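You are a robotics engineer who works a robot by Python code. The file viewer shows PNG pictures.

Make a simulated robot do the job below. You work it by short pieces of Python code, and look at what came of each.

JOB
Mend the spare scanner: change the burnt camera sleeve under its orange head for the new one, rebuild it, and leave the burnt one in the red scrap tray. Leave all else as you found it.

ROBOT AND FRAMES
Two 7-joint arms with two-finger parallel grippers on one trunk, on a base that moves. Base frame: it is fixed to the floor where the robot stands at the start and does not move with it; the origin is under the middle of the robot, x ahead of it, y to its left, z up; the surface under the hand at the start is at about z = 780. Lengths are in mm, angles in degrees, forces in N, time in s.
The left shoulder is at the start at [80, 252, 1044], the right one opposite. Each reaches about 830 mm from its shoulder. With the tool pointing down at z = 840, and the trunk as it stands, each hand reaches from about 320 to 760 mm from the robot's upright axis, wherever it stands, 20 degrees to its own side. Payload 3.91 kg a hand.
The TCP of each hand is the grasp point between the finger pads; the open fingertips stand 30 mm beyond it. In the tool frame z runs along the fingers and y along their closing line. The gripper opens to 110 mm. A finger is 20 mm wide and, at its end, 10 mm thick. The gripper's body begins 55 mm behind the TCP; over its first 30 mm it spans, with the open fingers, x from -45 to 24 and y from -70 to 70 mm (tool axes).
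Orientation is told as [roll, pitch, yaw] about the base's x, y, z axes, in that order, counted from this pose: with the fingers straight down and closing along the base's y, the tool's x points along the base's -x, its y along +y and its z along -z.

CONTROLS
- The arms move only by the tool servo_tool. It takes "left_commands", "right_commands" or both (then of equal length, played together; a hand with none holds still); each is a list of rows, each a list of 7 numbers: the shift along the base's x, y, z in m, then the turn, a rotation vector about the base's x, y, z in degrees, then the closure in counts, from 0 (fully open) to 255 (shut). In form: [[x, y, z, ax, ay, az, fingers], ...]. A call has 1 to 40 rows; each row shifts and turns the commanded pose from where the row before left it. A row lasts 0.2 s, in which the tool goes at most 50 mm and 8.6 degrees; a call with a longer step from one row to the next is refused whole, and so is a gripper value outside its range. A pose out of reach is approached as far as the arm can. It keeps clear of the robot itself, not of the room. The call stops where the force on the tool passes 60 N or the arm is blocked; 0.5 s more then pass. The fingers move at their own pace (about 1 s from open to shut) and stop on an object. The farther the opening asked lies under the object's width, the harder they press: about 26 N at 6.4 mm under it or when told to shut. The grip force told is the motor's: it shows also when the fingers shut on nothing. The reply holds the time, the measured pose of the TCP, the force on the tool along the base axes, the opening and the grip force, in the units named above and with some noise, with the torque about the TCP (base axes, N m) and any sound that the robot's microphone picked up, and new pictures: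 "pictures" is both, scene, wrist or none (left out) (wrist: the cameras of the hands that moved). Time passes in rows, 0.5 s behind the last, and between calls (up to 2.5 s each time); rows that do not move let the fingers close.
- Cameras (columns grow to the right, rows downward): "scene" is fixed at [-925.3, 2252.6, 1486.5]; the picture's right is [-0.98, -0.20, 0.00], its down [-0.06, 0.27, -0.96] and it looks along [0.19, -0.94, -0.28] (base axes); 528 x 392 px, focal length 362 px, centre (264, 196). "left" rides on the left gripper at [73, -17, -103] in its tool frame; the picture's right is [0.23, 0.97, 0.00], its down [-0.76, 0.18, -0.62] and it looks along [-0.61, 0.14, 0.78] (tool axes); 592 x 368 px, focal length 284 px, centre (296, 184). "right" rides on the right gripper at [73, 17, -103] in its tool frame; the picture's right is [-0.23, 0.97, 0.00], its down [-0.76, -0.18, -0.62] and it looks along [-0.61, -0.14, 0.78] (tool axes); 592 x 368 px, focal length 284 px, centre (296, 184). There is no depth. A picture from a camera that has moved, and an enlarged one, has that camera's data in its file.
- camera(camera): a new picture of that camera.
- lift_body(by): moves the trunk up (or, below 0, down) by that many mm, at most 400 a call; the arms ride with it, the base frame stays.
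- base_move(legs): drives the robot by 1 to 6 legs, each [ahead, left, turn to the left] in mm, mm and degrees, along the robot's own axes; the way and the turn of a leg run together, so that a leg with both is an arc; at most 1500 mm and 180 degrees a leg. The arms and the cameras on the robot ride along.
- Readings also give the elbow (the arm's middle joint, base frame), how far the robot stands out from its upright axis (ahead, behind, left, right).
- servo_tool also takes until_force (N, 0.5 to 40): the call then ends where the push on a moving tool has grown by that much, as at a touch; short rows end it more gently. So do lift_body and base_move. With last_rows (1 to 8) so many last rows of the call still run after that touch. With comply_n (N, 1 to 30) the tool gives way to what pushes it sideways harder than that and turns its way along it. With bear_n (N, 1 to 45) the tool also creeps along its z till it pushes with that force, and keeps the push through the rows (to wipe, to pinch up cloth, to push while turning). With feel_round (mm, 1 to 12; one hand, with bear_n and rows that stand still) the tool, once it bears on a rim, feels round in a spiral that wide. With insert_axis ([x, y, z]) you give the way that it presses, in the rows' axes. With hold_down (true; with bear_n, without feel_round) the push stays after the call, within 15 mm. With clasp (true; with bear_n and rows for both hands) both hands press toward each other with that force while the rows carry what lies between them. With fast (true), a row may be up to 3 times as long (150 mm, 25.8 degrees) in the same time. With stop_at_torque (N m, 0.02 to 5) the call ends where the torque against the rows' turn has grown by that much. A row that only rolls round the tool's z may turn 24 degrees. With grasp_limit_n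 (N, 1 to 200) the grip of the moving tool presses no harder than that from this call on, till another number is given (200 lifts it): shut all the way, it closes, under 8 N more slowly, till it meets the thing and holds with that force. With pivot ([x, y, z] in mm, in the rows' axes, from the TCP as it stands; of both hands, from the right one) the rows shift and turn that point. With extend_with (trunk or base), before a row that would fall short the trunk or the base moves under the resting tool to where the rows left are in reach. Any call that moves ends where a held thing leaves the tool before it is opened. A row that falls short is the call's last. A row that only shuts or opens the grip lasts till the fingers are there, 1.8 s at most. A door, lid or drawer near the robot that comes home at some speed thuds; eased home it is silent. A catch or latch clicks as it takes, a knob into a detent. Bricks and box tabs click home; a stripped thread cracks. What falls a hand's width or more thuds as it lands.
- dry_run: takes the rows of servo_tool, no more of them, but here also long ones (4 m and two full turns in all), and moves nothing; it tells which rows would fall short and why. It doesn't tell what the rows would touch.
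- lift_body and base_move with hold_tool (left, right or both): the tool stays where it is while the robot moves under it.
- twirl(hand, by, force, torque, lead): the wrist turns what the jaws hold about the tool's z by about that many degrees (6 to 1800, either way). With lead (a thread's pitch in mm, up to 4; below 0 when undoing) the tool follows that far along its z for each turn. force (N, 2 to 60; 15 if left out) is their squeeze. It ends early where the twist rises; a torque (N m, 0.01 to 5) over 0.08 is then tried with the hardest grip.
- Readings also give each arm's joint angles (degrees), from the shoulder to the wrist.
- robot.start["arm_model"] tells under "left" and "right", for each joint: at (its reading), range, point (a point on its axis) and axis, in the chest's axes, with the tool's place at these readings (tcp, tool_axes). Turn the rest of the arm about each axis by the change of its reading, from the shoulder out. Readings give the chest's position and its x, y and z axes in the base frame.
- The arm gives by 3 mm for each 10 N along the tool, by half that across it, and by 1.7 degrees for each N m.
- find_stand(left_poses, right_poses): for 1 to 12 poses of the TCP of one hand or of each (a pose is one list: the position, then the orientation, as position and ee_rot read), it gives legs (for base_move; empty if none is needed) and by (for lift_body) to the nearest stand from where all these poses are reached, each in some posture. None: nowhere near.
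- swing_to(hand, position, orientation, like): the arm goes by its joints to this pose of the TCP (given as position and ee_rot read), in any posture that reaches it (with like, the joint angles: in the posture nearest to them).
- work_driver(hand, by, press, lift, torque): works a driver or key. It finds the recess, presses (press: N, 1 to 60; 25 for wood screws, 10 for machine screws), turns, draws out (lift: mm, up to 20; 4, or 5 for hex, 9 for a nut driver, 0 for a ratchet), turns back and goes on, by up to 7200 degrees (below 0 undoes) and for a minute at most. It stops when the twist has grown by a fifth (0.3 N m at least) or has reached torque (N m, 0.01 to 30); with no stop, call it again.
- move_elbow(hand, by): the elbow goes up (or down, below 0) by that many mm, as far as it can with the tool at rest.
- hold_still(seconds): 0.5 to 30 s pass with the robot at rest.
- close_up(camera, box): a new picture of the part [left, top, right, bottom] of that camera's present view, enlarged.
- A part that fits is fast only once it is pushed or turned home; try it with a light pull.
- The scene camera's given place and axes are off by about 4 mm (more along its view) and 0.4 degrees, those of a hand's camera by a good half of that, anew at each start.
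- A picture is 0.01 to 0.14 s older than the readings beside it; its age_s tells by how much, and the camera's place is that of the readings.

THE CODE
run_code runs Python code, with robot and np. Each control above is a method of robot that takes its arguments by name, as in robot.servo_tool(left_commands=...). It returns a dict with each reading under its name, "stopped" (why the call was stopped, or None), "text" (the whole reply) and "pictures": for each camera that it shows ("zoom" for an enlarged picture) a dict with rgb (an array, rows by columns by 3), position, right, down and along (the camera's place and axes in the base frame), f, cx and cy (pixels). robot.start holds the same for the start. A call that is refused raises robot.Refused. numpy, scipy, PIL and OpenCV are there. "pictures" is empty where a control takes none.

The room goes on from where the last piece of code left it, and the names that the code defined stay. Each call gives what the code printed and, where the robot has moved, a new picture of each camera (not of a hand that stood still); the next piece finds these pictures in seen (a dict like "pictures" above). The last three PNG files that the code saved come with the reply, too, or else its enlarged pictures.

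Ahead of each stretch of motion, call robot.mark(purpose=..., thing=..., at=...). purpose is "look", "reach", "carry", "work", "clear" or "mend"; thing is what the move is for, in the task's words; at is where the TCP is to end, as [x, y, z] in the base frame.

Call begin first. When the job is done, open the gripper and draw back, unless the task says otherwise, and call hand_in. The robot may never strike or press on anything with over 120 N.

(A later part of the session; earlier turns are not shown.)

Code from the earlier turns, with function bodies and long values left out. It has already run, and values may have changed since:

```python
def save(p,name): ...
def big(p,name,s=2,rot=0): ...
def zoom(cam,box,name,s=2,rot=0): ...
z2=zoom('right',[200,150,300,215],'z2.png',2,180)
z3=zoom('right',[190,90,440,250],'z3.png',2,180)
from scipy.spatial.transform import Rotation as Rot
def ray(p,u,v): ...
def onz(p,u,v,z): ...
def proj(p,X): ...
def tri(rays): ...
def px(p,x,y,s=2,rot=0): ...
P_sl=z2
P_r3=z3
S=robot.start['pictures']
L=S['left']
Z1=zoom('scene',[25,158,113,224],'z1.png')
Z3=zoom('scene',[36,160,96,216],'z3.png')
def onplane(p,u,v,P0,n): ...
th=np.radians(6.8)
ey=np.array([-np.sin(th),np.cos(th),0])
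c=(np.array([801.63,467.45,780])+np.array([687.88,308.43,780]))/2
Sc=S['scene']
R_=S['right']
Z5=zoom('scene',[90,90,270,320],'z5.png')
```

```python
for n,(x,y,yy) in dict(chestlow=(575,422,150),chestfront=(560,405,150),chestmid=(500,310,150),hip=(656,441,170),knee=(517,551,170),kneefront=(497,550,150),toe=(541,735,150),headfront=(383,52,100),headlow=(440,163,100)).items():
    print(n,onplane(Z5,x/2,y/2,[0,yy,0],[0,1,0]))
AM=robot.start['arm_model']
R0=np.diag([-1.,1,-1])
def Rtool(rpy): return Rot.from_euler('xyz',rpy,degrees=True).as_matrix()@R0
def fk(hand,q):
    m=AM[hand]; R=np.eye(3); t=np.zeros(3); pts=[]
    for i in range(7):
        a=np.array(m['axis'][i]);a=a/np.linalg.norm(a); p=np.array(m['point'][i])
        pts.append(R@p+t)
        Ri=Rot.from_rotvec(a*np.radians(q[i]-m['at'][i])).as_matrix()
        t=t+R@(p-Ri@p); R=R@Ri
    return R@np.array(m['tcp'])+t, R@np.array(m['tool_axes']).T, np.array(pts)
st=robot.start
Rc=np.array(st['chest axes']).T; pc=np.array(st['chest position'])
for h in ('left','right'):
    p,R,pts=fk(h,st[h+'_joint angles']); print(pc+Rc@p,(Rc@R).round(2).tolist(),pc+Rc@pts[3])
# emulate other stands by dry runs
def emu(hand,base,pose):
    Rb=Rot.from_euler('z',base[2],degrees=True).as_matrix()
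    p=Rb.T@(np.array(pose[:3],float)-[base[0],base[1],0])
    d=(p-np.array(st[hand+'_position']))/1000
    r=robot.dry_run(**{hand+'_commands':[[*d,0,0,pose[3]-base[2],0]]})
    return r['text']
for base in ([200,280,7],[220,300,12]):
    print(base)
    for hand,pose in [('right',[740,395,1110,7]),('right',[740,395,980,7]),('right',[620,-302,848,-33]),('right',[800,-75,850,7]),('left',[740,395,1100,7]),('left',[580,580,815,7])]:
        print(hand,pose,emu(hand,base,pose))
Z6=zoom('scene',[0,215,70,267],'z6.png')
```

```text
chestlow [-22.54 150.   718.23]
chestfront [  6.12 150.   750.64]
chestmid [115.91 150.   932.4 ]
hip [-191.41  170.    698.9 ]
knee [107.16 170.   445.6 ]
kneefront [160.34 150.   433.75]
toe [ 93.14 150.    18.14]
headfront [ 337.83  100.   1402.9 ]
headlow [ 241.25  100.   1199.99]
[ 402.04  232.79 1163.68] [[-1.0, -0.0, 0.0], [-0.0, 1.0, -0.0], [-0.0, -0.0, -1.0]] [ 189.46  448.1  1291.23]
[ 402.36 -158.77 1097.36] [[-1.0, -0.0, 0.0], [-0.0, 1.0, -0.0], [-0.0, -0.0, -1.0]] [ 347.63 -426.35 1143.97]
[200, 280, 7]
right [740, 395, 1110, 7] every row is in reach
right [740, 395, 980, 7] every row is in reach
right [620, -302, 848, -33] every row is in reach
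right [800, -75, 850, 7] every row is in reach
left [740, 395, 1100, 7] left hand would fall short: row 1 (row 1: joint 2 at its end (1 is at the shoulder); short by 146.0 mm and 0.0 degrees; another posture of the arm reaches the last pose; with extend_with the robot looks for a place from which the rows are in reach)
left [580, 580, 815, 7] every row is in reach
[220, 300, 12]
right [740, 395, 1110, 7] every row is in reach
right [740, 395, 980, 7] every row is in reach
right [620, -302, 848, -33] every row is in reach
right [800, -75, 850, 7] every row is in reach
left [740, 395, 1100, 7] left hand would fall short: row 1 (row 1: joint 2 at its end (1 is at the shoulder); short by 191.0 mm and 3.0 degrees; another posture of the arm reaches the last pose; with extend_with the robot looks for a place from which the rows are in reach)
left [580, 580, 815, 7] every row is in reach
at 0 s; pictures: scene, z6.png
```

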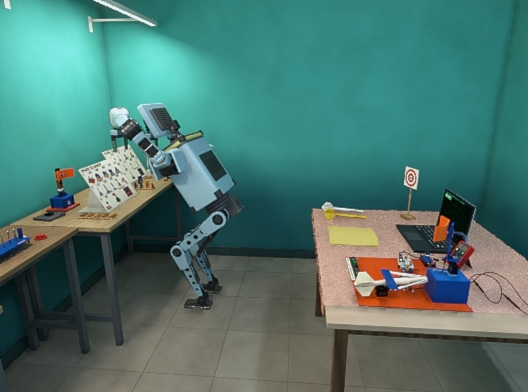

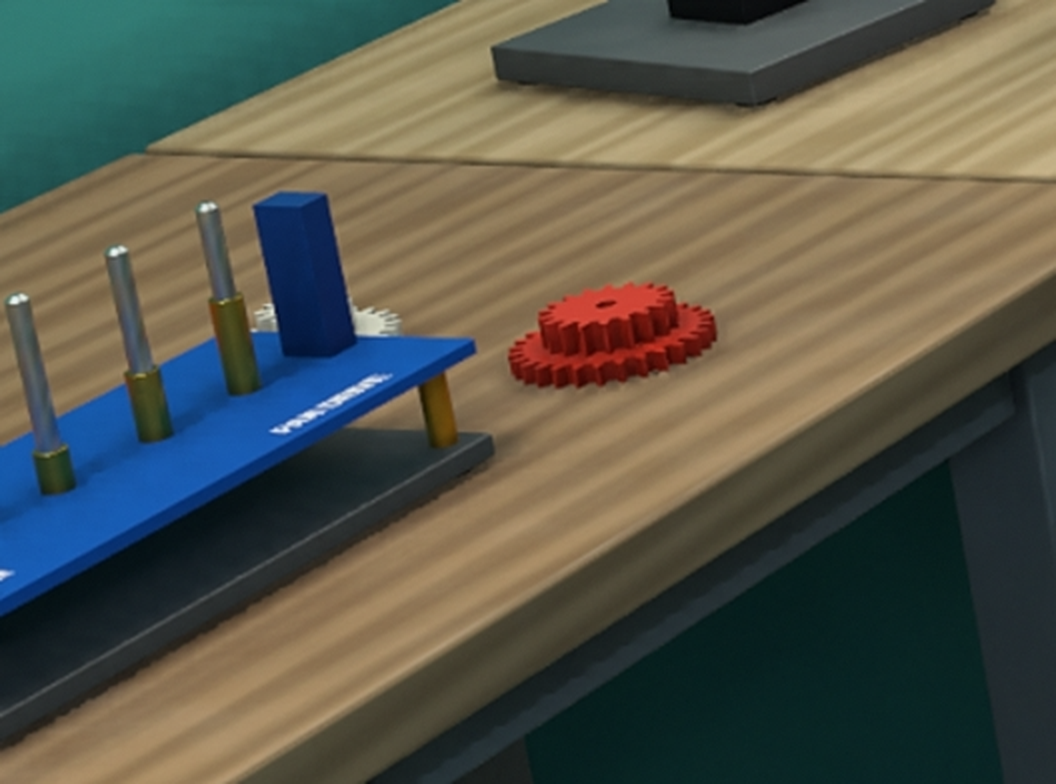

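```python
from scipy.optimize import least_squares
def chest_for(base,tilt=33.3,cx=62,cz=1055):
    Rb=Rot.from_euler('z',base[2],degrees=True).as_matrix()
    return np.array([base[0],base[1],0])+Rb@np.array([cx,2,cz]), Rb@Rot.from_euler('y',tilt,degrees=True).as_matrix()
def ik(hand,pos,rpy,q0,ch,w=0.02):
    pc,Rc=ch; pt=Rc.T@(np.array(pos,float)-pc); Rt=Rc.T@Rtool(rpy)
    rg=np.array(AM[hand]['range']); q0=np.clip(np.array(q0,float),rg[:,0]+.5,rg[:,1]-.5)
    def f(q):
        p,R,_=fk(hand,q)
        return np.r_[p-pt,np.degrees(Rot.from_matrix(R@Rt.T).as_rotvec())*5,w*(q-q0)]
    s=least_squares(f,q0,bounds=(rg[:,0],rg[:,1]))
    p,R,pts=fk(hand,s.x)
    return s.x,float(np.linalg.norm(s.fun[:6])),pc+Rc@pts[3],float(np.min(np.minimum(s.x-rg[:,0],rg[:,1]-s.x)))
rng=np.random.default_rng(0)
base=[200,280,7]; ch=chest_for(base)
rg=np.array(AM['left']['range'])
sols=[]
for i in range(40):
    q,e,el,m=ik('left',[740,395,1100],[0,0,7],rng.uniform(rg[:,0],rg[:,1]),ch,0.003)
    if e<1: sols.append((el[2],q,el,m))
for s in sorted(sols,key=lambda s:s[0]): print(s[1].round(0),s[2].round(0),round(s[3]))
print('right')
for pose in [[740,395,1110,7],[740,395,980,7],[620,-302,848,-33],[800,-75,850,7],[800,-75,1120,7]]:
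    q,e,el,m=ik('right',pose[:3],[0,0,pose[3]],st['right_joint angles'],ch); print(pose,q.round(0),round(e,1),el.round(0),round(m))
```

```text
[ 141.    9.  -73.   66.   99. -115.   62.] [ 556.  603. 1156.] 0
[ 141.    9.  -73.   66.   99. -115.   62.] [ 556.  603. 1156.] 0
[ 141.    9.  -73.   66.   99. -115.   62.] [ 556.  603. 1156.] 0
[ 141.    9.  -73.   66.   99. -115.   62.] [ 556.  603. 1156.] 0
[ 141.    9.  -73.   66.   99. -115.   62.] [ 556.  603. 1156.] 0
[ 141.    9.  -73.   66.  -81.  115. -118.] [ 556.  603. 1156.] 0
[ 141.    9.  -73.   66.  -81.  115. -118.] [ 556.  603. 1156.] 0
[ 144.   10.  -77.   66.  -77.  113. -119.] [ 552.  605. 1166.] 2
[ 148.   10.  -85.   66.  -71.  108. -120.] [ 542.  608. 1186.] 7
[ 149.   10.  -87.   66.  -69.  107. -121.] [ 540.  608. 1191.] 8
[ 149.   10.  -87.   66.  -69.  107. -121.] [ 540.  608. 1191.] 8
right
[740, 395, 1110, 7] [ 147.   -8.  -79.   45.  -78.  112. -122.] 0.0 [ 593.  151. 1181.] 3
[740, 395, 980, 7] [ 134.   -1.  -83.   65.  -83.  101. -113.] 0.0 [ 628.  114. 1110.] 14
[620, -302, 848, -33] [ 123.  102.  -91.   98.  -90.   89. -143.] 0.0 [ 312. -293. 1044.] 26
[800, -75, 850, 7] [ 119.   62.  -85.   87.  -92.   91. -155.] 0.0 [ 524. -213. 1033.] 17
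[800, -75, 1120, 7] [ 157.   49.  -98.   66.  -77.  115. -162.] 0.0 [ 538. -164. 1174.] 0
at 0 s; pictures: none, as the robot has not moved
```

```python
robot.mark(purpose='reach',thing='spare scanner',at=[735,395,1120])
r=robot.lift_body(by=110)
print(r['text'])
Z5=zoom('scene',[90,70,270,320],'z5.png')
```

```text
time_s: 1.9
left_position: [403.2, 234.3, 1272.3]
left_ee_rot: [-0.1, 0.2, 0.1]
left_force: [-0.3, -0.3, -0.4]
left_moment: [-0.01, 0.02, -0.01]
left_opening: 110.0
left_finger_force: 0.1
left_joint angles: [8.4, 145.3, 45.0, 99.1, 144.0, -93.2, 41.7]
left_elbow: [162.2, 425.2, 1423.2]
right_position: [403.0, -158.9, 1205.5]
right_ee_rot: [0.0, 0.1, 0.0]
right_force: [0.1, 1.0, 1.4]
right_moment: [0.02, -0.02, 0.02]
right_opening: 110.0
right_finger_force: 0.0
right_joint angles: [133.2, 35.5, -68.2, 106.8, -64.2, 115.2, -99.9]
right_elbow: [330.5, -423.4, 1254.8]
trunk travel left (down, up): [-415.0, 99.0]
robot x, y, heading: [1.9, -2.4, 0.0]
stands out: [456.0, 284.0, 505.0, 495.0]
chest position: [42.6, -0.7, 1162.3]
chest axes: [[0.9049, 0.0, -0.4256], [0.0, 1.0, 0.0], [0.4256, 0.0, 0.9049]]
at 2 s; pictures: scene, right, left, z5.png
```

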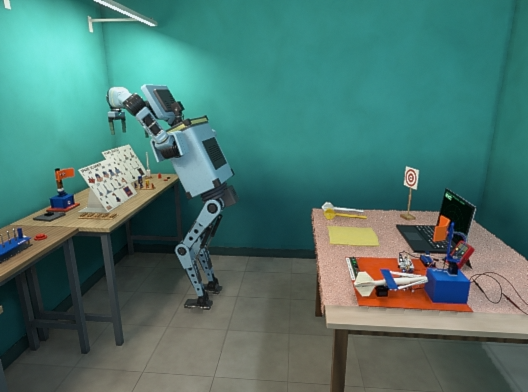

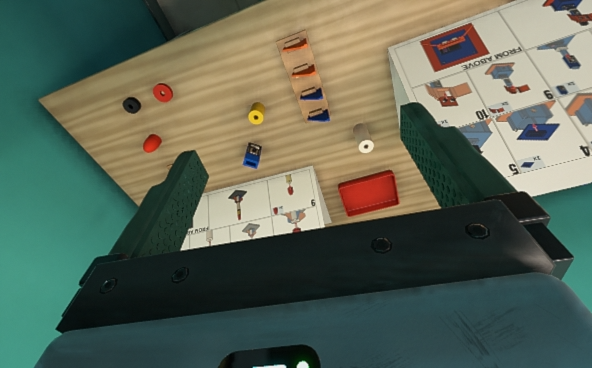

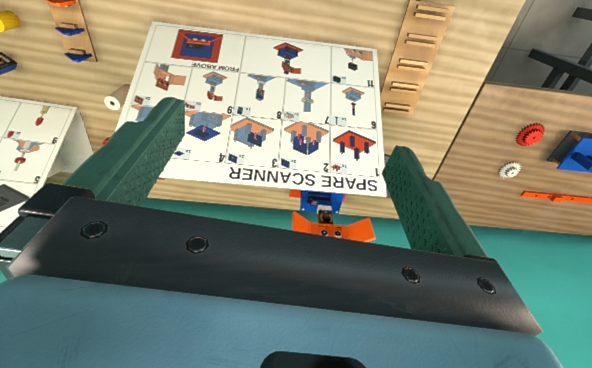

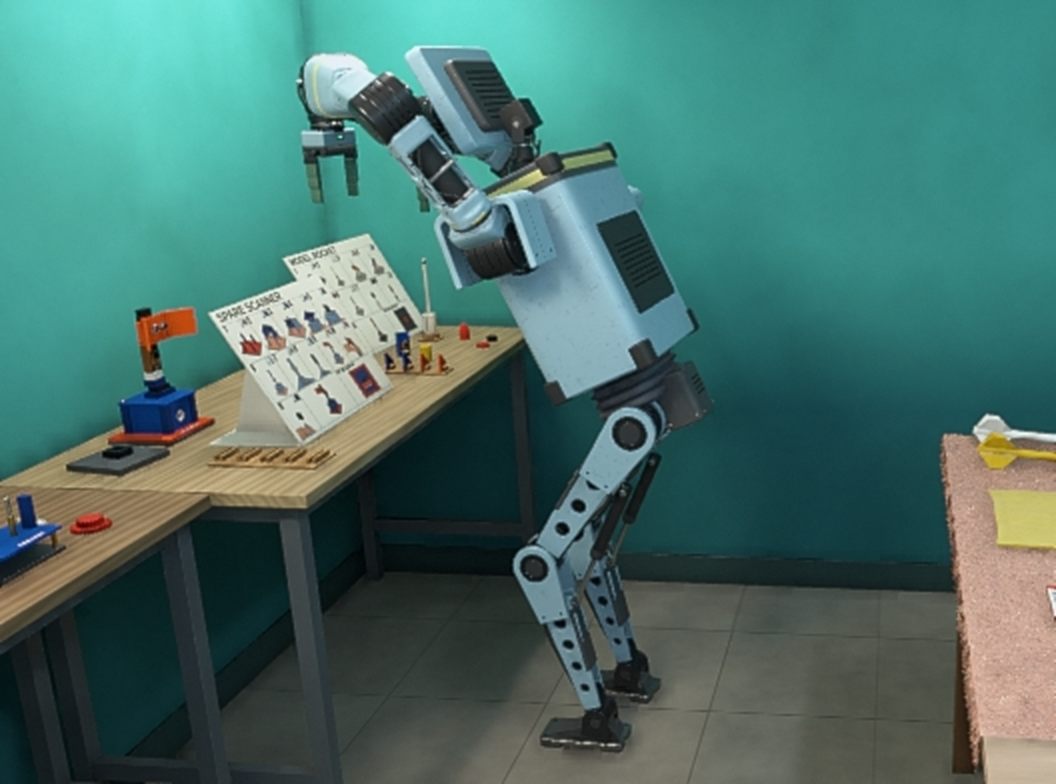

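```python
st=r
for n,(x,y,yy) in dict(chestlow=(555,404,150),hip=(629,433,170),knee=(535,567,170),kneefront=(513,565,150),headfront=(405,52,100)).items():
    print(n,onplane(Z5,x/2,y/2,[0,yy,0],[0,1,0]))
A1=zoom('left',[270,175,390,250],'z1.png',2,180)
A2=zoom('right',[300,145,430,226],'z2.png',2,180)
A3=zoom('right',[203,125,303,187],'z3.png',2,180)
seen1=seen
for base in ([230,280,7],[240,300,7]):
  ch=chest_for(base,25.2,40.7,1162.3)
  print(base)
  for pose in [[740,395,1110,7],[740,395,980,7],[620,-302,848,-33],[800,-75,850,7],[800,-75,1120,7]]:
    q,e,el,m=ik('right',pose[:3],[0,0,pose[3]],st['right_joint angles'],ch); print(pose,q.round(0),round(e,1),el.round(0),round(m))
  for pose in [[740,395,1140,7],[740,395,1010,7],[580,580,815,7],[650,650,1100,7]]:
    for q0 in ([135,20,-80,80,100,-100,62],[135,20,-80,80,-80,100,-118]):
        q,e,el,m=ik('left',pose[:3],[0,0,pose[3]],q0,ch); print('L',pose,q.round(0),round(e,1),el.round(0),round(m))
for pose in ([740,395,1140,7],[740,395,1100,7],[740,395,1050,7]):
    print(emu('left',[230,280,7],pose))
```

```text
chestlow [  7.11 150.   818.6 ]
hip [-158.7  170.   772.9]
knee [ 66.75 170.   455.57]
kneefront [127.49 150.   445.65]
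headfront [ 302.85  100.   1516.04]
[230, 280, 7]
[740, 395, 1110, 7] [ 128.   -1.  -82.   66.  -82.  102. -112.] 0.0 [ 636.  113. 1231.] 13
[740, 395, 980, 7] [ 116.    1.  -88.   73.  -90.   92. -109.] 0.0 [ 647.  101. 1159.] 23
[620, -302, 848, -33] [ 106.   99. -103.   97.  -91.   68. -142.] 0.0 [ 333. -295. 1151.] 30
[800, -75, 850, 7] [ 102.   61.  -90.   87.  -96.   77. -154.] 0.0 [ 533. -213. 1110.] 18
[800, -75, 1120, 7] [ 126.   59.  -78.   83.  -87.  111. -154.] 0.0 [ 544. -204. 1196.] 4
L [740, 395, 1140, 7] [ 132.   15.  -83.   79.  104. -104.   66.] 0.0 [ 563.  635. 1250.] 11
L [740, 395, 1140, 7] [ 132.   15.  -83.   79.  -76.  104. -114.] 0.0 [ 563.  635. 1250.] 11
L [740, 395, 1010, 7] [120.  18. -89.  87.  95. -93.  69.] 0.0 [ 570.  652. 1184.] 22
L [740, 395, 1010, 7] [ 120.   18.  -89.   87.  -85.   93. -111.] 0.0 [ 570.  652. 1184.] 22
L [580, 580, 815, 7] [ 102.   57. -104.  123.   70.  -74.   70.] 0.0 [ 420.  826. 1101.] 21
L [580, 580, 815, 7] [ 102.   57. -104.  123. -110.   74. -110.] 0.0 [ 420.  826. 1101.] 21
L [650, 650, 1100, 7] [ 129.   59.  -83.  107.  102. -105.   50.] 0.0 [ 415.  830. 1203.] 10
L [650, 650, 1100, 7] [ 129.   59.  -83.  107.  -78.  105. -130.] 0.0 [ 415.  830. 1204.] 10
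[240, 300, 7]
[740, 395, 1110, 7] [ 127.    3.  -81.   73.  -81.  103. -109.] 0.0 [ 651.  108. 1228.] 12
[740, 395, 980, 7] [ 116.    6.  -88.   79.  -90.   92. -106.] 0.0 [ 661.   97. 1157.] 23
[620, -302, 848, -33] [ 107.  101. -104.   95.  -90.   68. -146.] 0.0 [ 334. -275. 1151.] 26
[800, -75, 850, 7] [ 101.   64.  -90.   88.  -96.   77. -156.] 0.0 [ 530. -205. 1112.] 16
[800, -75, 1120, 7] [ 126.   62.  -78.   85.  -87.  112. -156.] 0.0 [ 541. -196. 1194.] 3
L [740, 395, 1140, 7] [ 132.   13.  -83.   80.  104. -103.   69.] 0.0 [ 575.  644. 1252.] 12
L [740, 395, 1140, 7] [ 132.   13.  -83.   80.  -76.  103. -111.] 0.0 [ 575.  644. 1252.] 12
L [740, 395, 1010, 7] [121.  16. -89.  88.  95. -92.  72.] 0.0 [ 584.  661. 1185.] 23
L [740, 395, 1010, 7] [ 121.   16.  -89.   88.  -85.   92. -108.] 0.0 [ 584.  661. 1185.] 23
L [580, 580, 815, 7] [ 101.   55. -104.  126.   68.  -75.   74.] 0.0 [ 440.  840. 1096.] 18
L [580, 580, 815, 7] [ 101.   55. -103.  126. -112.   75. -106.] 0.0 [ 440.  839. 1096.] 18
L [650, 650, 1100, 7] [ 129.   58.  -83.  110.  104. -105.   54.] 0.0 [ 428.  847. 1205.] 10
L [650, 650, 1100, 7] [ 129.   58.  -83.  110.  -76.  105. -126.] 0.0 [ 429.  847. 1205.] 10
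left hand would fall short: row 1 (row 1: joint 2 at its end (1 is at the shoulder); short by 138.0 mm and 0.0 degrees; another posture of the arm reaches the last pose; with extend_with the robot looks for a place from which the rows are in reach)
left hand would fall short: row 1 (row 1: joint 2 at its end (1 is at the shoulder); short by 142.0 mm and 0.0 degrees; another posture of the arm reaches the last pose; with extend_with the robot looks for a place from which the rows are in reach)
left hand would fall short: row 1 (row 1: joint 2 at its end (1 is at the shoulder); short by 151.0 mm and 0.0 degrees; another posture of the arm reaches the last pose; with extend_with the robot looks for a place from which the rows are in reach)
at 2 s; pictures: scene, z1.png, z2.png, z3.png
```

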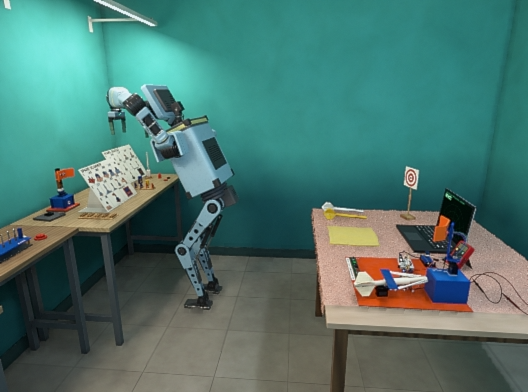

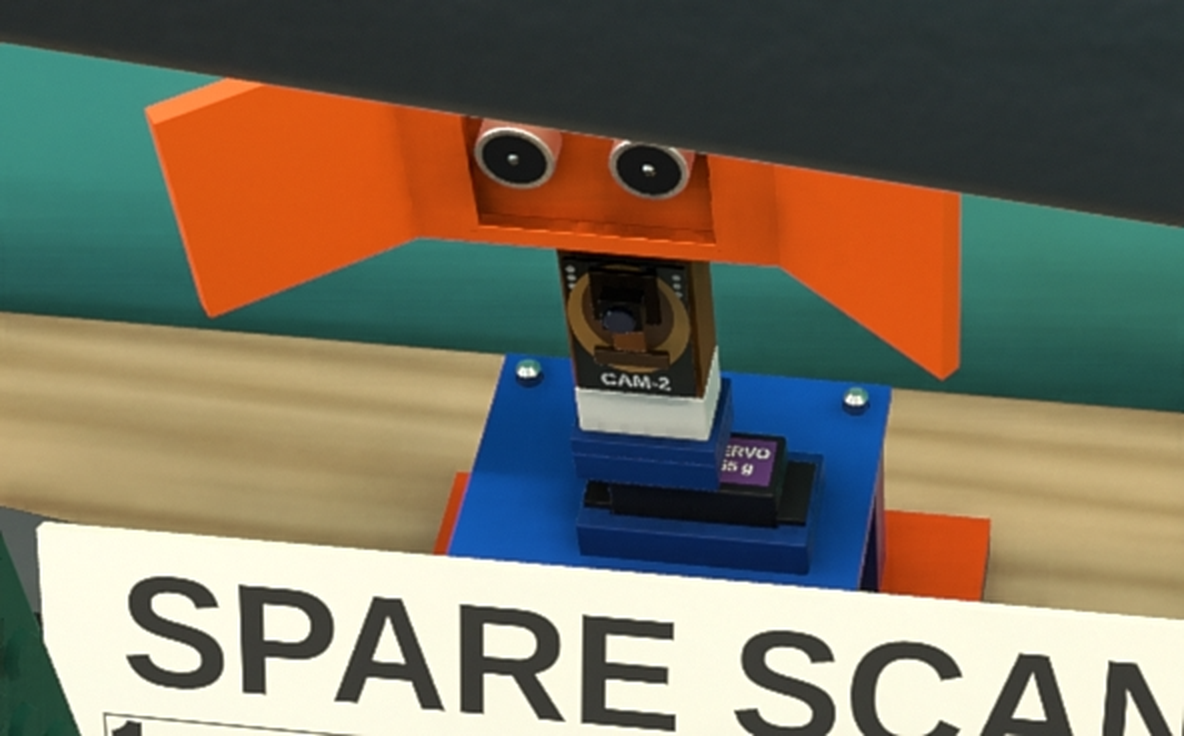

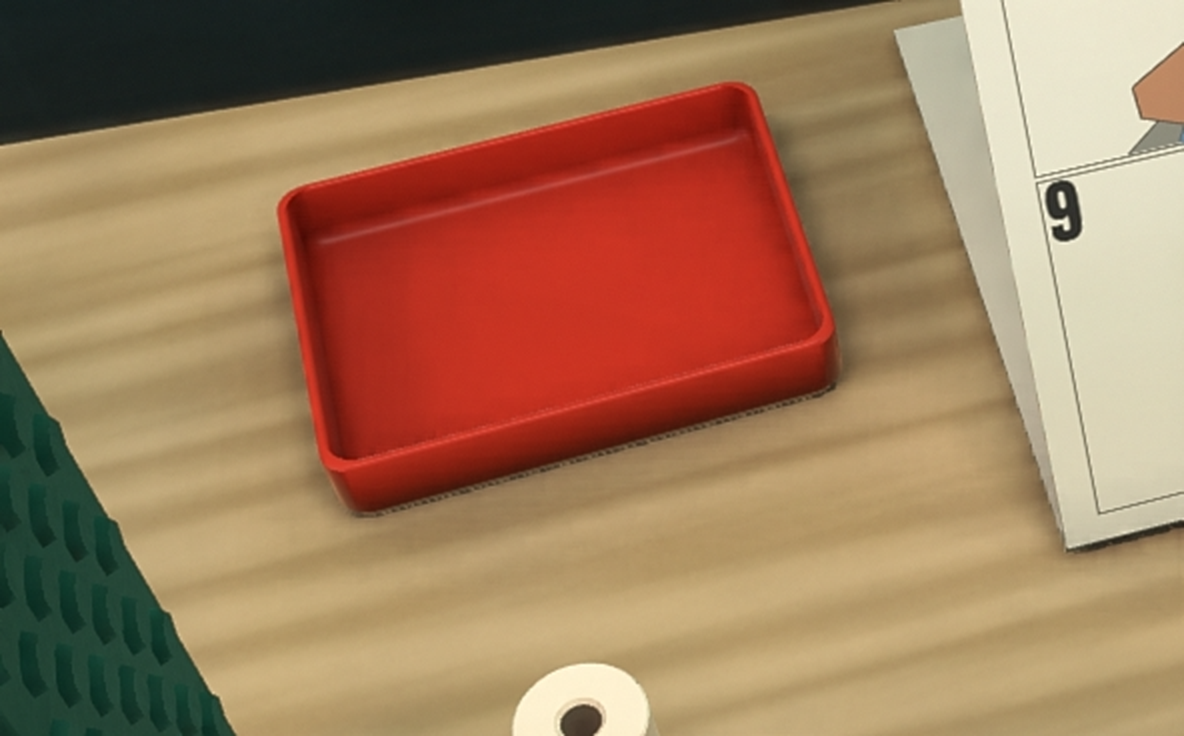

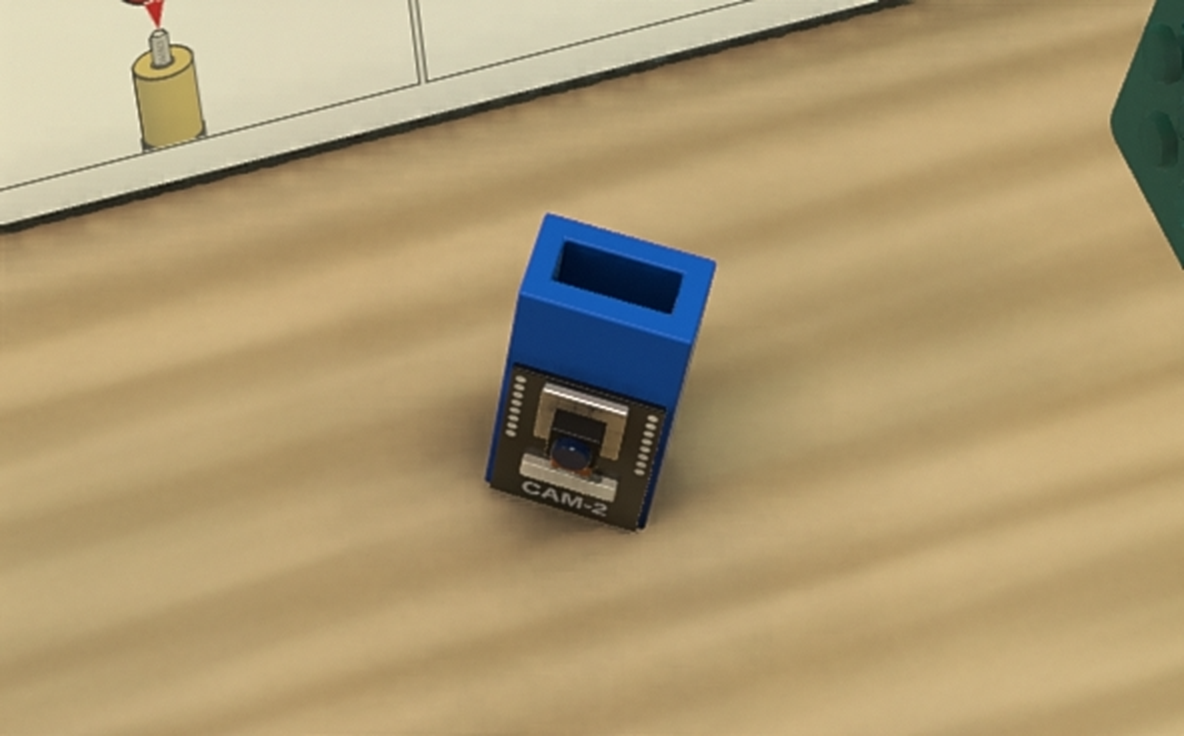

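```python
def R2(p,x,y,rot=180): return ray(p,*px(p,x,y,2,rot))
pairs=dict(eyeL=((513,159),(467,207)),eyeR=((648,170),(504,194)),whiteFLbot=((581,430),(451,436)),whiteFRbot=((707,440),(494,418)),wingRbot=((943,379),(646,227)),wingLbot=((211,317),(438,306)),screwL=((528,370),(319,529)))
for n,(a,b) in pairs.items(): print(n,tri([R2(A1,*a),R2(Z3,*b,rot=0)]))
top0=[(597,119),(786,166),(759,248),(567,198)]; top1=[(548,213),(716,261),(689,343),(520,293)]
for a,b in zip(top0,top1): print(tri([R2(P_sl,*a),R2(A3,*b)]), onz(A3,*px(A3,*b,2,180),840))
print('tray',[onz(A2,*px(A2,x,y,2,180),805) for x,y in [(277,192),(750,77),(838,338),(327,478)]])
print('tray foot',[onz(A2,*px(A2,x,y,2,180),780) for x,y in [(355,518),(838,388)]])
print('sheet top',[onz(A1,*px(A1,x,y,2,180),1042) for x,y in [(38,527),(1183,622)]])
```

```text
eyeL (array([718.53, 391.15, 999.26]), [0.66, 0.66])
eyeR (array([722.12, 364.41, 998.94]), [0.53, 0.53])
whiteFLbot (array([741.82, 394.8 , 895.33]), [0.33, 0.33])
whiteFRbot (array([744.87, 365.14, 895.69]), [0.6, 0.6])
wingRbot (array([706.3 , 300.67, 970.5 ]), [0.76, 0.76])
wingLbot (array([689.34, 449.19, 970.37]), [0.66, 0.66])
screwL (array([788.48, 427.03, 859.52]), [1.03, 1.03])
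(array([ 631.81, -293.22,  843.7 ]), [0.08, 0.08]) [ 634.26 -294.35  840.  ]
(array([ 615.53, -316.97,  844.72]), [0.02, 0.02]) [ 618.44 -318.78  840.  ]
(array([ 600.25, -306.65,  846.24]), [0.02, 0.02]) [ 603.92 -308.86  840.  ]
(array([ 616.24, -283.06,  845.58]), [0.04, 0.04]) [ 619.73 -284.73  840.  ]
tray [array([834.45,  -5.58, 805.  ]), array([ 848.75, -131.69,  805.  ]), array([ 751.66, -142.4 ,  805.  ]), array([736.24, -16.67, 805.  ])]
tray foot [array([742.26, -17.  , 780.  ]), array([ 756. , -140.1,  780. ])]
sheet top [array([ 576.71,  417.21, 1042.  ]), array([ 599.03,  239.07, 1042.  ])]
at 2 s; pictures: none, as the robot has not moved
```

```python
robot.mark(purpose='reach',thing='spare scanner',at=[752,381,1150])
r=robot.base_move(legs=[[240,262,6.5]])
print(r['text']); st=r
```

```text
time_s: 5.0
left_position: [601.3, 552.8, 1272.2]
left_ee_rot: [-0.1, -0.1, 6.2]
left_force: [-0.1, -0.6, 0.9]
left_moment: [0.03, -0.02, 0.02]
left_opening: 110.0
left_finger_force: 0.0
left_joint angles: [8.4, 145.4, 45.1, 99.0, 144.0, -93.3, 41.7]
left_elbow: [341.2, 717.4, 1420.7]
right_position: [644.5, 162.6, 1207.4]
right_ee_rot: [0.1, 0.0, 6.2]
right_force: [-0.6, -0.8, 0.6]
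right_moment: [0.0, 0.0, -0.01]
right_opening: 110.0
right_finger_force: 0.0
right_joint angles: [133.4, 35.4, -68.2, 106.8, -64.1, 115.2, -99.8]
right_elbow: [602.1, -105.6, 1253.8]
trunk travel left (down, up): [-416.0, 99.0]
robot x, y, heading: [228.5, 278.4, 6.1]
stands out: [453.0, 285.0, 503.0, 495.0]
chest position: [267.6, 280.4, 1162.2]
chest axes: [[0.9, 0.0992, -0.4245], [-0.1092, 0.994, 0.0007], [0.4221, 0.0458, 0.9054]]
at 5 s; pictures: scene, right, left
```

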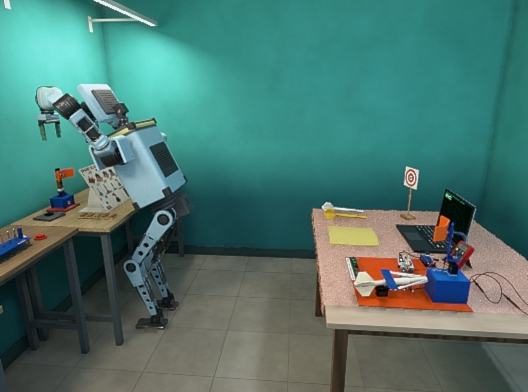

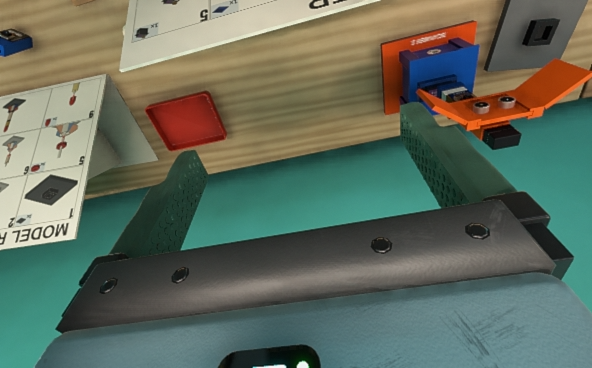

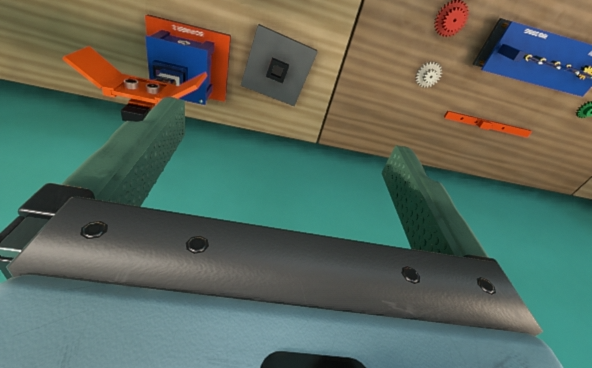

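```python
B1=zoom('left',[90,65,190,127],'z1.png',2,180)
B2=zoom('right',[450,90,550,152],'z2.png',2,180)
B3=zoom('left',[50,0,330,174],'z3.png',2,180)
```

```text
at 5 s; pictures: z1.png, z2.png, z3.png
```

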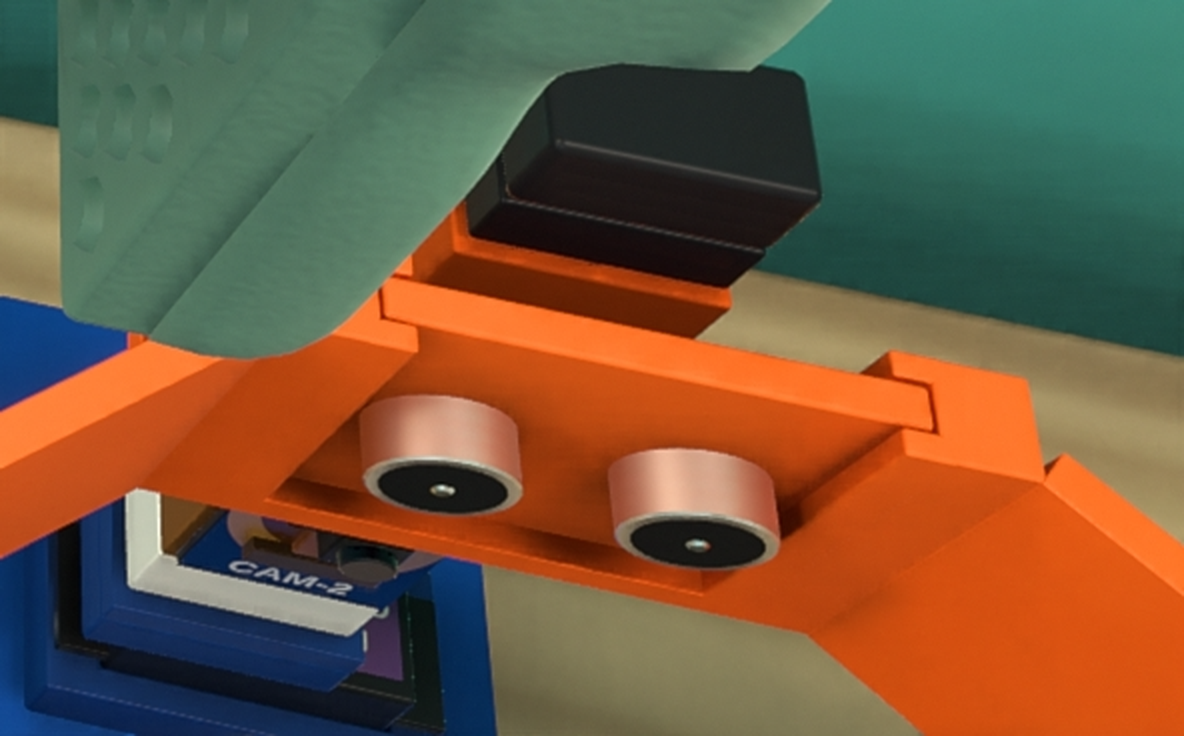

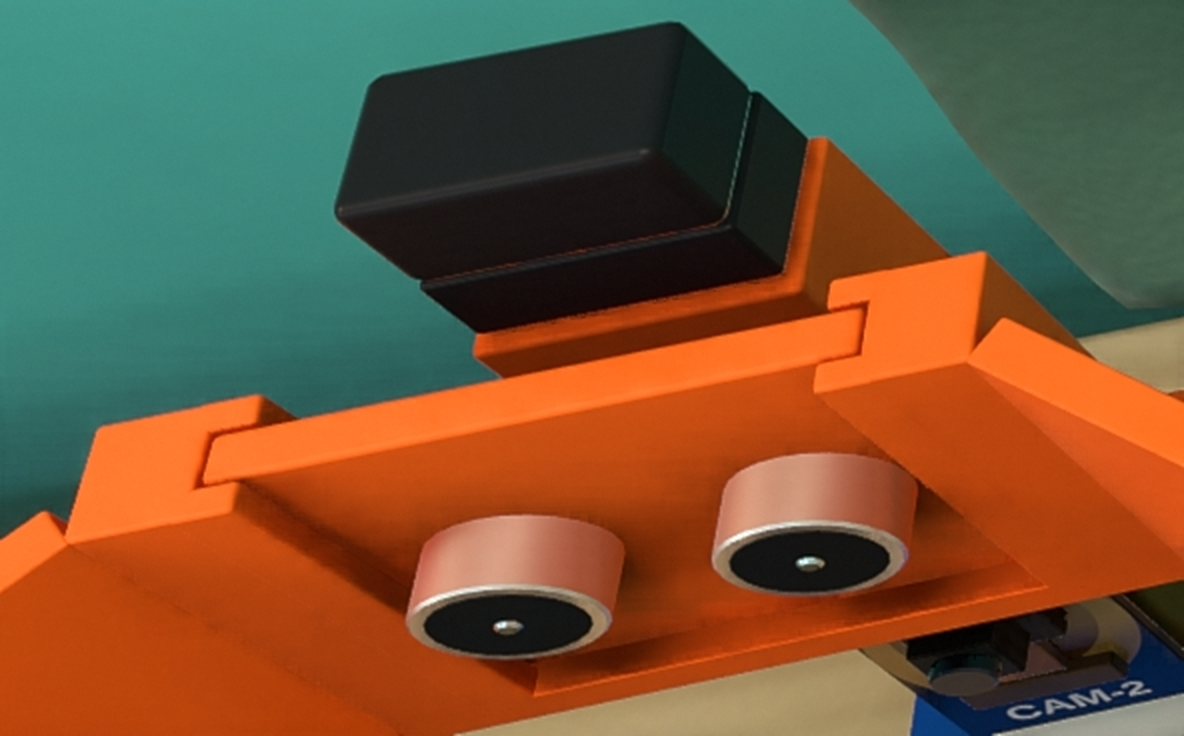

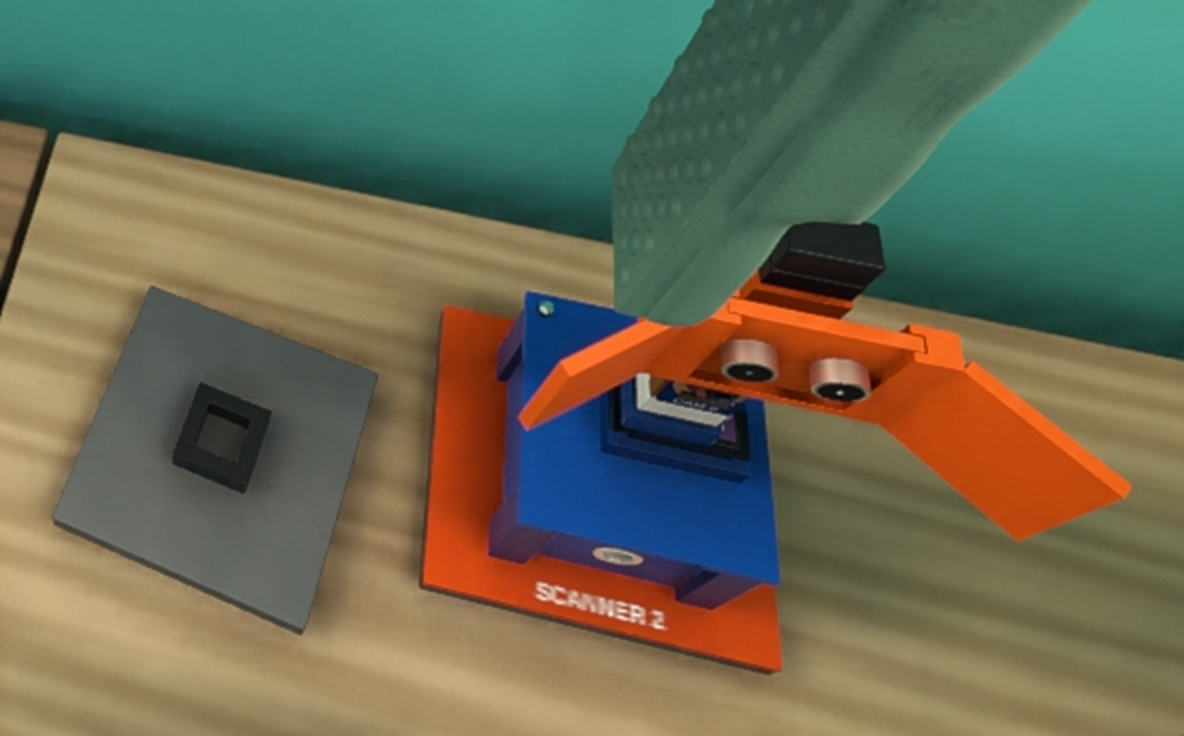

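```python
th=np.radians(6.5); ex=np.array([np.cos(th),np.sin(th),0]); ey=np.array([-np.sin(th),np.cos(th),0]); ez=np.array([0,0,1.])
M0=np.array([752,381,0.])
def loc(X): d=np.array(X)-M0; return np.array([d@ex,d@ey,d[2]])
pairs=dict(eyeL=((443,490),(508,627)),eyeR=((698,545),(810,563)),capFL=((561,142),(337,212)),capFR=((820,195),(655,152)),capBR=((802,72),(681,21)),
 seamFL=((502,197),(420,287)),seamFR=((766,251),(732,226)),capbotFL=((470,236),(478,333)),capbotFR=((727,288),(783,272)),
 headFL=((455,251),(474,356)),headFR=((731,308),(802,293)),postR_FR=((1043,481),(970,362)),postR_BR=((1027,378),(986,252)),postR_BL=((890,351),(832,281)),postR_FL=((901,453),(814,393)),postL_FR=((417,352),(233,511)))
for n,(a,b) in pairs.items():
    X,e=tri([R2(B1,*a),R2(B2,*b)]); print(n,X,loc(X),e)
print('eyeL',tri([R2(B1,443,490),R2(A1,513,159)]),tri([R2(B1,698,545),R2(A1,648,170)]))
print('pad',[onz(B3,*px(B3,x,y,2,180),790) for x,y in [(152,287),(378,374),(303,628),(54,520)]])
print('plate',[onz(B3,*px(B3,x,y,2,180),792) for x,y in [(443,306),(421,583),(781,670)]])
print('table',[onz(B3,*px(B3,x,y,2,180),780) for x,y in [(59,133),(1183,358)]])
```

```text
eyeL [720.43 391.4  999.15] [-30.19  13.91 999.15] [0.45, 0.45]
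eyeR [723.41 364.54 999.44] [-30.26 -13.12 999.44] [0.52, 0.52]
capFL [ 745.48  394.01 1035.83] [  -5.01   13.66 1035.83] [0.13, 0.13]
capFR [ 748.69  367.5  1035.43] [  -4.82  -13.04 1035.43] [0.2, 0.2]
capBR [ 762.96  369.19 1035.87] [   9.55  -12.97 1035.87] [0.08, 0.08]
seamFL [ 745.16  394.67 1021.96] [  -5.25   14.35 1021.96] [0.16, 0.16]
seamFR [ 748.08  367.17 1022.33] [  -5.46  -13.3  1022.33] [0.2, 0.2]
capbotFL [ 744.79  394.5  1012.77] [  -5.64   14.23 1012.77] [0.35, 0.35]
capbotFR [ 747.92  367.11 1012.97] [  -5.63  -13.34 1012.97] [0.38, 0.38]
headFL [ 743.37  395.4  1010.99] [  -6.94   15.28 1010.99] [0.34, 0.34]
headFR [ 746.59  365.91 1011.08] [  -7.08  -14.39 1011.08] [0.28, 0.28]
postR_FR [ 730.21  340.54 1023.24] [ -26.23  -37.73 1023.24] [0.26, 0.26]
postR_BR [ 741.44  341.64 1023.7 ] [ -14.95  -37.91 1023.7 ] [0.28, 0.28]
postR_BL [ 739.98  355.26 1023.52] [ -14.86  -24.21 1023.52] [0.41, 0.41]
postR_FL [ 728.85  354.24 1022.72] [ -26.03  -23.97 1022.72] [0.39, 0.39]
postL_FR [ 723.34  403.   1022.41] [ -25.99   25.1  1022.41] [0.35, 0.35]
eyeL (array([719.74, 391.59, 999.18]), [0.17, 0.17]) (array([722.83, 364.62, 999.14]), [0.16, 0.16])
pad [array([769.51, 606.32, 790.  ]), array([764.3 , 487.59, 790.  ]), array([645.47, 494.  , 790.  ]), array([649.83, 611.63, 790.  ])]
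plate [array([808.29, 464.34, 792.  ]), array([679.36, 449.75, 792.  ]), array([697.23, 299.9 , 792.  ])]
table [array([842.58, 687.68, 780.  ]), array([911.21, 108.05, 780.  ])]
at 5 s; pictures: none, as the robot has not moved
```

```python
ch=(np.array(st['chest position']),np.array(st['chest axes']).T)
q0=np.array(st['left_joint angles'])
for like in ([132,15,-83,79,104,-104,66],[145,15,-105,79,120,-90,60],[160,10,-130,79,150,-75,60]):
    q,e,el,m=ik('left',[754,382,1135],[0,0,6.5],like,ch); print(q.round(0),e,el,m)
    for s in np.linspace(0,1,9):
        p,R,pts=fk('left',q0+(q-q0)*s); print('   ',(ch[0]+ch[1]@p).round(0),(ch[1]@R)[:,2].round(2),(ch[0]+ch[1]@pts[3]).round(0))
d=(np.array([754,382,1100])-np.array(st['left_position']))/1000
print(robot.dry_run(left_commands=[[*(d/8),0,0,0,100]]*8)['text'])
```

```text
[ 131.   13.  -84.   75.  103. -103.   64.] 0.001017530207526287 [ 567.85  615.73 1247.78] 11.674552083024423
    [ 600.  552. 1273.] [-0.  0. -1.] [ 341.  714. 1422.]
    [ 577.  691. 1297.] [ 0.17 -0.15 -0.97] [ 262.  784. 1374.]
    [ 551.  792. 1258.] [ 0.29 -0.32 -0.9 ] [ 221.  836. 1290.]
    [ 562.  830. 1182.] [ 0.32 -0.5  -0.8 ] [ 232.  863. 1197.]
    [ 614.  798. 1113.] [ 0.24 -0.65 -0.72] [ 292.  864. 1124.]
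    [ 683.  709. 1080.] [ 0.08 -0.71 -0.69] [ 382.  837. 1092.]
    [ 734.  590. 1084.] [-0.08 -0.63 -0.77] [ 475.  783. 1109.]
    [ 754.  473. 1108.] [-0.13 -0.38 -0.92] [ 543.  707. 1169.]
    [ 754.  382. 1135.] [-0. -0. -1.] [ 568.  616. 1248.]
[ 144.   12. -105.   75.  120.  -90.   59.] 0.0010504408631541414 [ 544.55  608.07 1308.55] 24.695114487735708
    [ 600.  552. 1273.] [-0.  0. -1.] [ 341.  714. 1422.]
    [ 576.  693. 1297.] [ 0.19 -0.19 -0.96] [ 256.  785. 1373.]
    [ 553.  790. 1254.] [ 0.32 -0.4  -0.86] [ 215.  837. 1286.]
    [ 573.  817. 1178.] [ 0.35 -0.6  -0.72] [ 231.  864. 1192.]
    [ 633.  768. 1117.] [ 0.25 -0.76 -0.61] [ 300.  863. 1125.]
    [ 699.  664. 1095.] [ 0.06 -0.8  -0.59] [ 395.  834. 1108.]
    [ 738.  539. 1102.] [-0.12 -0.7  -0.71] [ 485.  778. 1144.]
    [ 748.  437. 1116.] [-0.16 -0.41 -0.9 ] [ 540.  700. 1220.]
    [ 754.  382. 1135.] [-0. -0. -1.] [ 545.  608. 1309.]
[ 159.    5. -130.   75.  142.  -77.   47.] 0.0021344125347955104 [ 511.01  567.01 1369.52] 11.360199585799421
    [ 600.  552. 1273.] [-0.  0. -1.] [ 341.  714. 1422.]
    [ 574.  696. 1294.] [ 0.2  -0.25 -0.95] [ 250.  789. 1368.]
    [ 557.  786. 1245.] [ 0.34 -0.51 -0.79] [ 211.  841. 1273.]
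    [ 590.  793. 1169.] [ 0.35 -0.74 -0.58] [ 240.  866. 1176.]
    [ 658.  717. 1119.] [ 0.2  -0.88 -0.42] [ 323.  859. 1118.]
    [ 713.  589. 1110.] [-0.04 -0.9  -0.43] [ 426.  820. 1122.]
    [ 731.  461. 1114.] [-0.23 -0.76 -0.61] [ 508.  753. 1184.]
    [ 734.  386. 1113.] [-0.22 -0.44 -0.87] [ 538.  666. 1279.]
    [ 754.  382. 1135.] [-0. -0. -1.] [ 511.  567. 1370.]
left hand would fall short: row 4, 5, 6, 7, 8 (row 4: joint 2 at its end (1 is at the shoulder); short by 15.0 mm and 0.0 degrees; another posture of the arm reaches the last pose; with extend_with the robot looks for a place from which the rows are in reach)
at 5 s; pictures: scene
```

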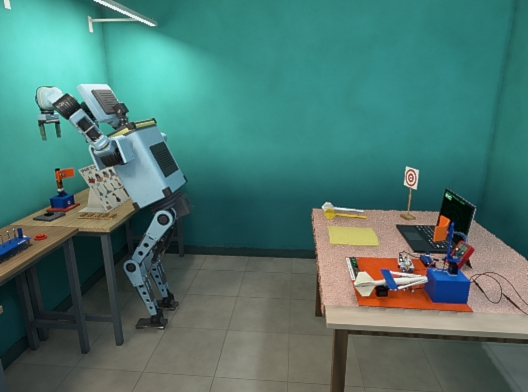

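```python
robot.mark(purpose='reach',thing='black cap of the spare scanner',at=[754,382,1045])
try:
    r=robot.swing_to(hand='left',position=[754,382,1135],orientation=[0,0,6.5],like=[140,12,-98,75,115,-94,60])
    print(r['text']); st=r
except robot.Refused as e: print('refused',e)
```

```text
refused it found no way there; nothing moved
at 5 s; pictures: scene
```

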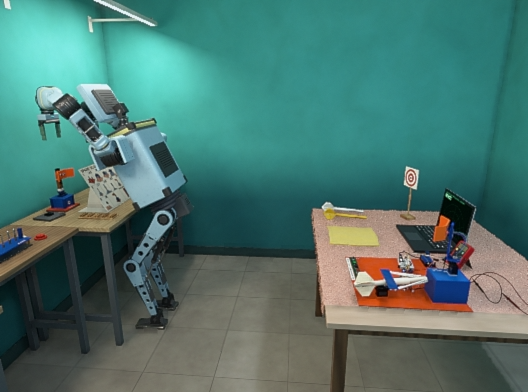

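```python
def pathinfo(hand,qa,qb,n=17):
    P=[];Zs=[]
    for s in np.linspace(0,1,n):
        p,R,pts=fk(hand,qa+(qb-qa)*s); P.append(ch[0]+ch[1]@p); Zs.append((ch[1]@R)[2,2])
    P=np.array(P); a,b=P[0],P[-1]; t=np.clip((P-a)@(b-a)/((b-a)@(b-a)),0,1)
    dev=np.linalg.norm(P-(a+t[:,None]*(b-a)),axis=1).max()
    return dev, min(a[2],b[2])-P[:,2].min(), np.linalg.norm(np.diff(P,axis=0),axis=1).sum(), np.degrees(np.arccos(-max(Zs)))
out=[]
for x in (560,620,700,760):
  for y in (500,560,620,680):
    for z in (1080,1140):
      for like in ([110,40,-60,100,90,-105,60],[130,40,-90,100,110,-95,60]):
        q,e,el,m=ik('left',[x,y,z],[0,0,6.5],like,ch)
        if e<1 and q[1]<80:
            dev,sink,ln,tl=pathinfo('left',q0,q)
            out.append((ln+np.linalg.norm(np.array([x,y,z])-[754,382,1110]),x,y,z,q.round(0),round(dev),round(sink),round(tl),round(m)))
for o in sorted([o for o in out if o[5]<200],key=lambda o:o[0])[:20]: print(o)
```

```text
(np.float64(789.5006766658669), 560, 620, 1140, array([ 123.,   64.,  -64.,  123.,  112., -115.,   64.]), 178, 8, 19, 0)
(np.float64(800.19762837552), 560, 620, 1080, array([ 108.,   66.,  -58.,  128.,  104., -112.,   64.]), 185, 1, 13, 3)
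(np.float64(804.7290404553615), 560, 620, 1140, array([ 140.,   66.,  -84.,  123.,  115., -108.,   61.]), 186, 9, 23, 7)
(np.float64(837.6683204636926), 560, 680, 1080, array([ 107.,   75.,  -58.,  124.,  102., -111.,   51.]), 166, 0, 10, 4)
(np.float64(839.7262079076669), 560, 680, 1140, array([ 128.,   72.,  -71.,  119.,  110., -115.,   51.]), 157, 9, 17, 0)
(np.float64(854.5483593303475), 560, 680, 1140, array([ 139.,   73.,  -84.,  119.,  111., -111.,   50.]), 162, 11, 20, 4)
(np.float64(873.909375195173), 560, 680, 1080, array([ 134.,   77.,  -88.,  124.,  105., -104.,   49.]), 184, 1, 16, 11)
(np.float64(876.0271200274551), 620, 680, 1140, array([ 125.,   64.,  -71.,  107.,  104., -115.,   47.]), 194, 18, 20, 0)
(np.float64(886.1887085409755), 620, 680, 1140, array([ 138.,   65.,  -87.,  107.,  107., -109.,   45.]), 198, 21, 23, 6)
at 5 s; pictures: none, as the robot has not moved
```

```python
def cnt(op): return int(round(255*(1-op/110)))
CMD={}
def short(r,h):
    print('t',r['time_s'],'stopped',r['stopped'],'|',h,r[h+'_position'],r[h+'_ee_rot'],'F',r[h+'_force'],'M',r[h+'_moment'],'open',r[h+'_opening'],'grip',r[h+'_finger_force'],'q',r[h+'_joint angles'],'elb',r[h+'_elbow'])
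    known=('time_s','left_','right_','trunk travel','robot x','stands out','chest ')
    for l in r['text'].splitlines():
        if not l.startswith(known) or 'mean' in l: print('   >',l)
def rows_path(p0,rpy0,pts,rpy1,g0,g1=None,step=40,smooth=0,ease=True):
    """rows along a polyline (corners rounded), turning and setting the fingers on the way"""
    if g1 is None: g1=g0
    P=np.array([p0]+list(pts),float)
    if smooth and len(P)>2:
        Q=[P[0]]
        for i in range(1,len(P)-1):
            a,b,c=P[i-1],P[i],P[i+1]
            ra=min(smooth,np.linalg.norm(b-a)/2); rc=min(smooth,np.linalg.norm(c-b)/2)
            A=b+(a-b)/np.linalg.norm(a-b)*ra; C=b+(c-b)/np.linalg.norm(c-b)*rc
            for t in np.linspace(0,1,9): Q.append((1-t)**2*A+2*t*(1-t)*b+t*t*C)
        Q.append(P[-1]); P=np.array(Q)
    s=np.r_[0,np.cumsum(np.linalg.norm(np.diff(P,axis=0),axis=1))]
    rv=np.degrees(Rot.from_matrix(Rtool(rpy1)@Rtool(rpy0).T).as_rotvec())
    n=max(1,int(np.ceil(s[-1]/step)),int(np.ceil(np.linalg.norm(rv)/7)))
    w=np.ones(n)
    if ease and n>=2: w=np.r_[0.35,0.7,np.ones(n-2),0.7,0.35]
    f=np.r_[0,np.cumsum(w)]/w.sum()
    X=np.stack([np.interp(f*s[-1],s,P[:,k]) for k in range(3)],1)
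    return [[*map(float,(X[i+1]-X[i])/1000),*map(float,rv*(f[i+1]-f[i])),int(round(g0+(g1-g0)*min(1,f[i+1]*1.5)))] for i in range(len(w))]
def go(h,pts,rpy=None,g=None,step=40,smooth=0,dry=False,ease=True,tail=0,**kw):
    c=CMD[h]
    if np.ndim(pts)==1: pts=[pts]
    rpy=c['rpy'] if rpy is None else rpy; g=c['g'] if g is None else g
    rows=rows_path(c['p'],c['rpy'],pts,rpy,c['g'],g,step,smooth,ease)+[[0,0,0,0,0,0,g]]*tail
    if dry: return robot.dry_run(**{h+'_commands':rows})['text']
    r=robot.servo_tool(**{h+'_commands':rows},**kw)
    CMD[h]=dict(p=np.array(pts[-1],float),rpy=np.array(rpy,float),g=g)
    if r['stopped']: CMD[h]['p']=np.array(r[h+'_position'])
    short(r,h); return r
robot.mark(purpose='reach',thing='black cap of the spare scanner',at=[754,382,1045])
try:
    r=robot.swing_to(hand='left',position=[560,620,1130],orientation=[0,0,6.5],like=[130,65,-73,124,113,-111,63])
    short(r,'left'); st=r
    CMD['left']=dict(p=np.array([560,620,1130.]),rpy=np.array([0,0,6.5]),g=0)
    t=go('left',[[730,410,1125],[754,382,1090]],g=cnt(50),smooth=30,dry=True); print(t)
    if 'every row' in t:
        st=go('left',[[730,410,1125],[754,382,1090]],g=cnt(50),smooth=30)
except robot.Refused as e: print('refused',e)
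```

```text
t 10.0 stopped None | left [558.8, 620.0, 1130.7] [0.1, 0.2, 6.8] F [0.7, -0.2, 1.7] M [-0.04, -0.01, -0.03] open 110.0 grip 0.1 q [126.4, 65.9, -70.7, 124.2, 111.9, -111.5, 63.7] elb [386.0, 841.9, 1197.8]
every row is in reach
t 12.5 stopped None | left [754.2, 382.1, 1088.0] [0.3, 0.0, 6.7] F [0.4, 0.9, -0.5] M [-0.01, 0.02, 0.01] open 50.3 grip 0.0 q [128.5, 15.0, -87.8, 79.2, 101.6, -98.0, 65.6] elb [569.8, 625.8, 1227.5]
   > left joints allow a turn about the tool's z of: [230.0, -110.0]
at 12 s; pictures: scene, left
```

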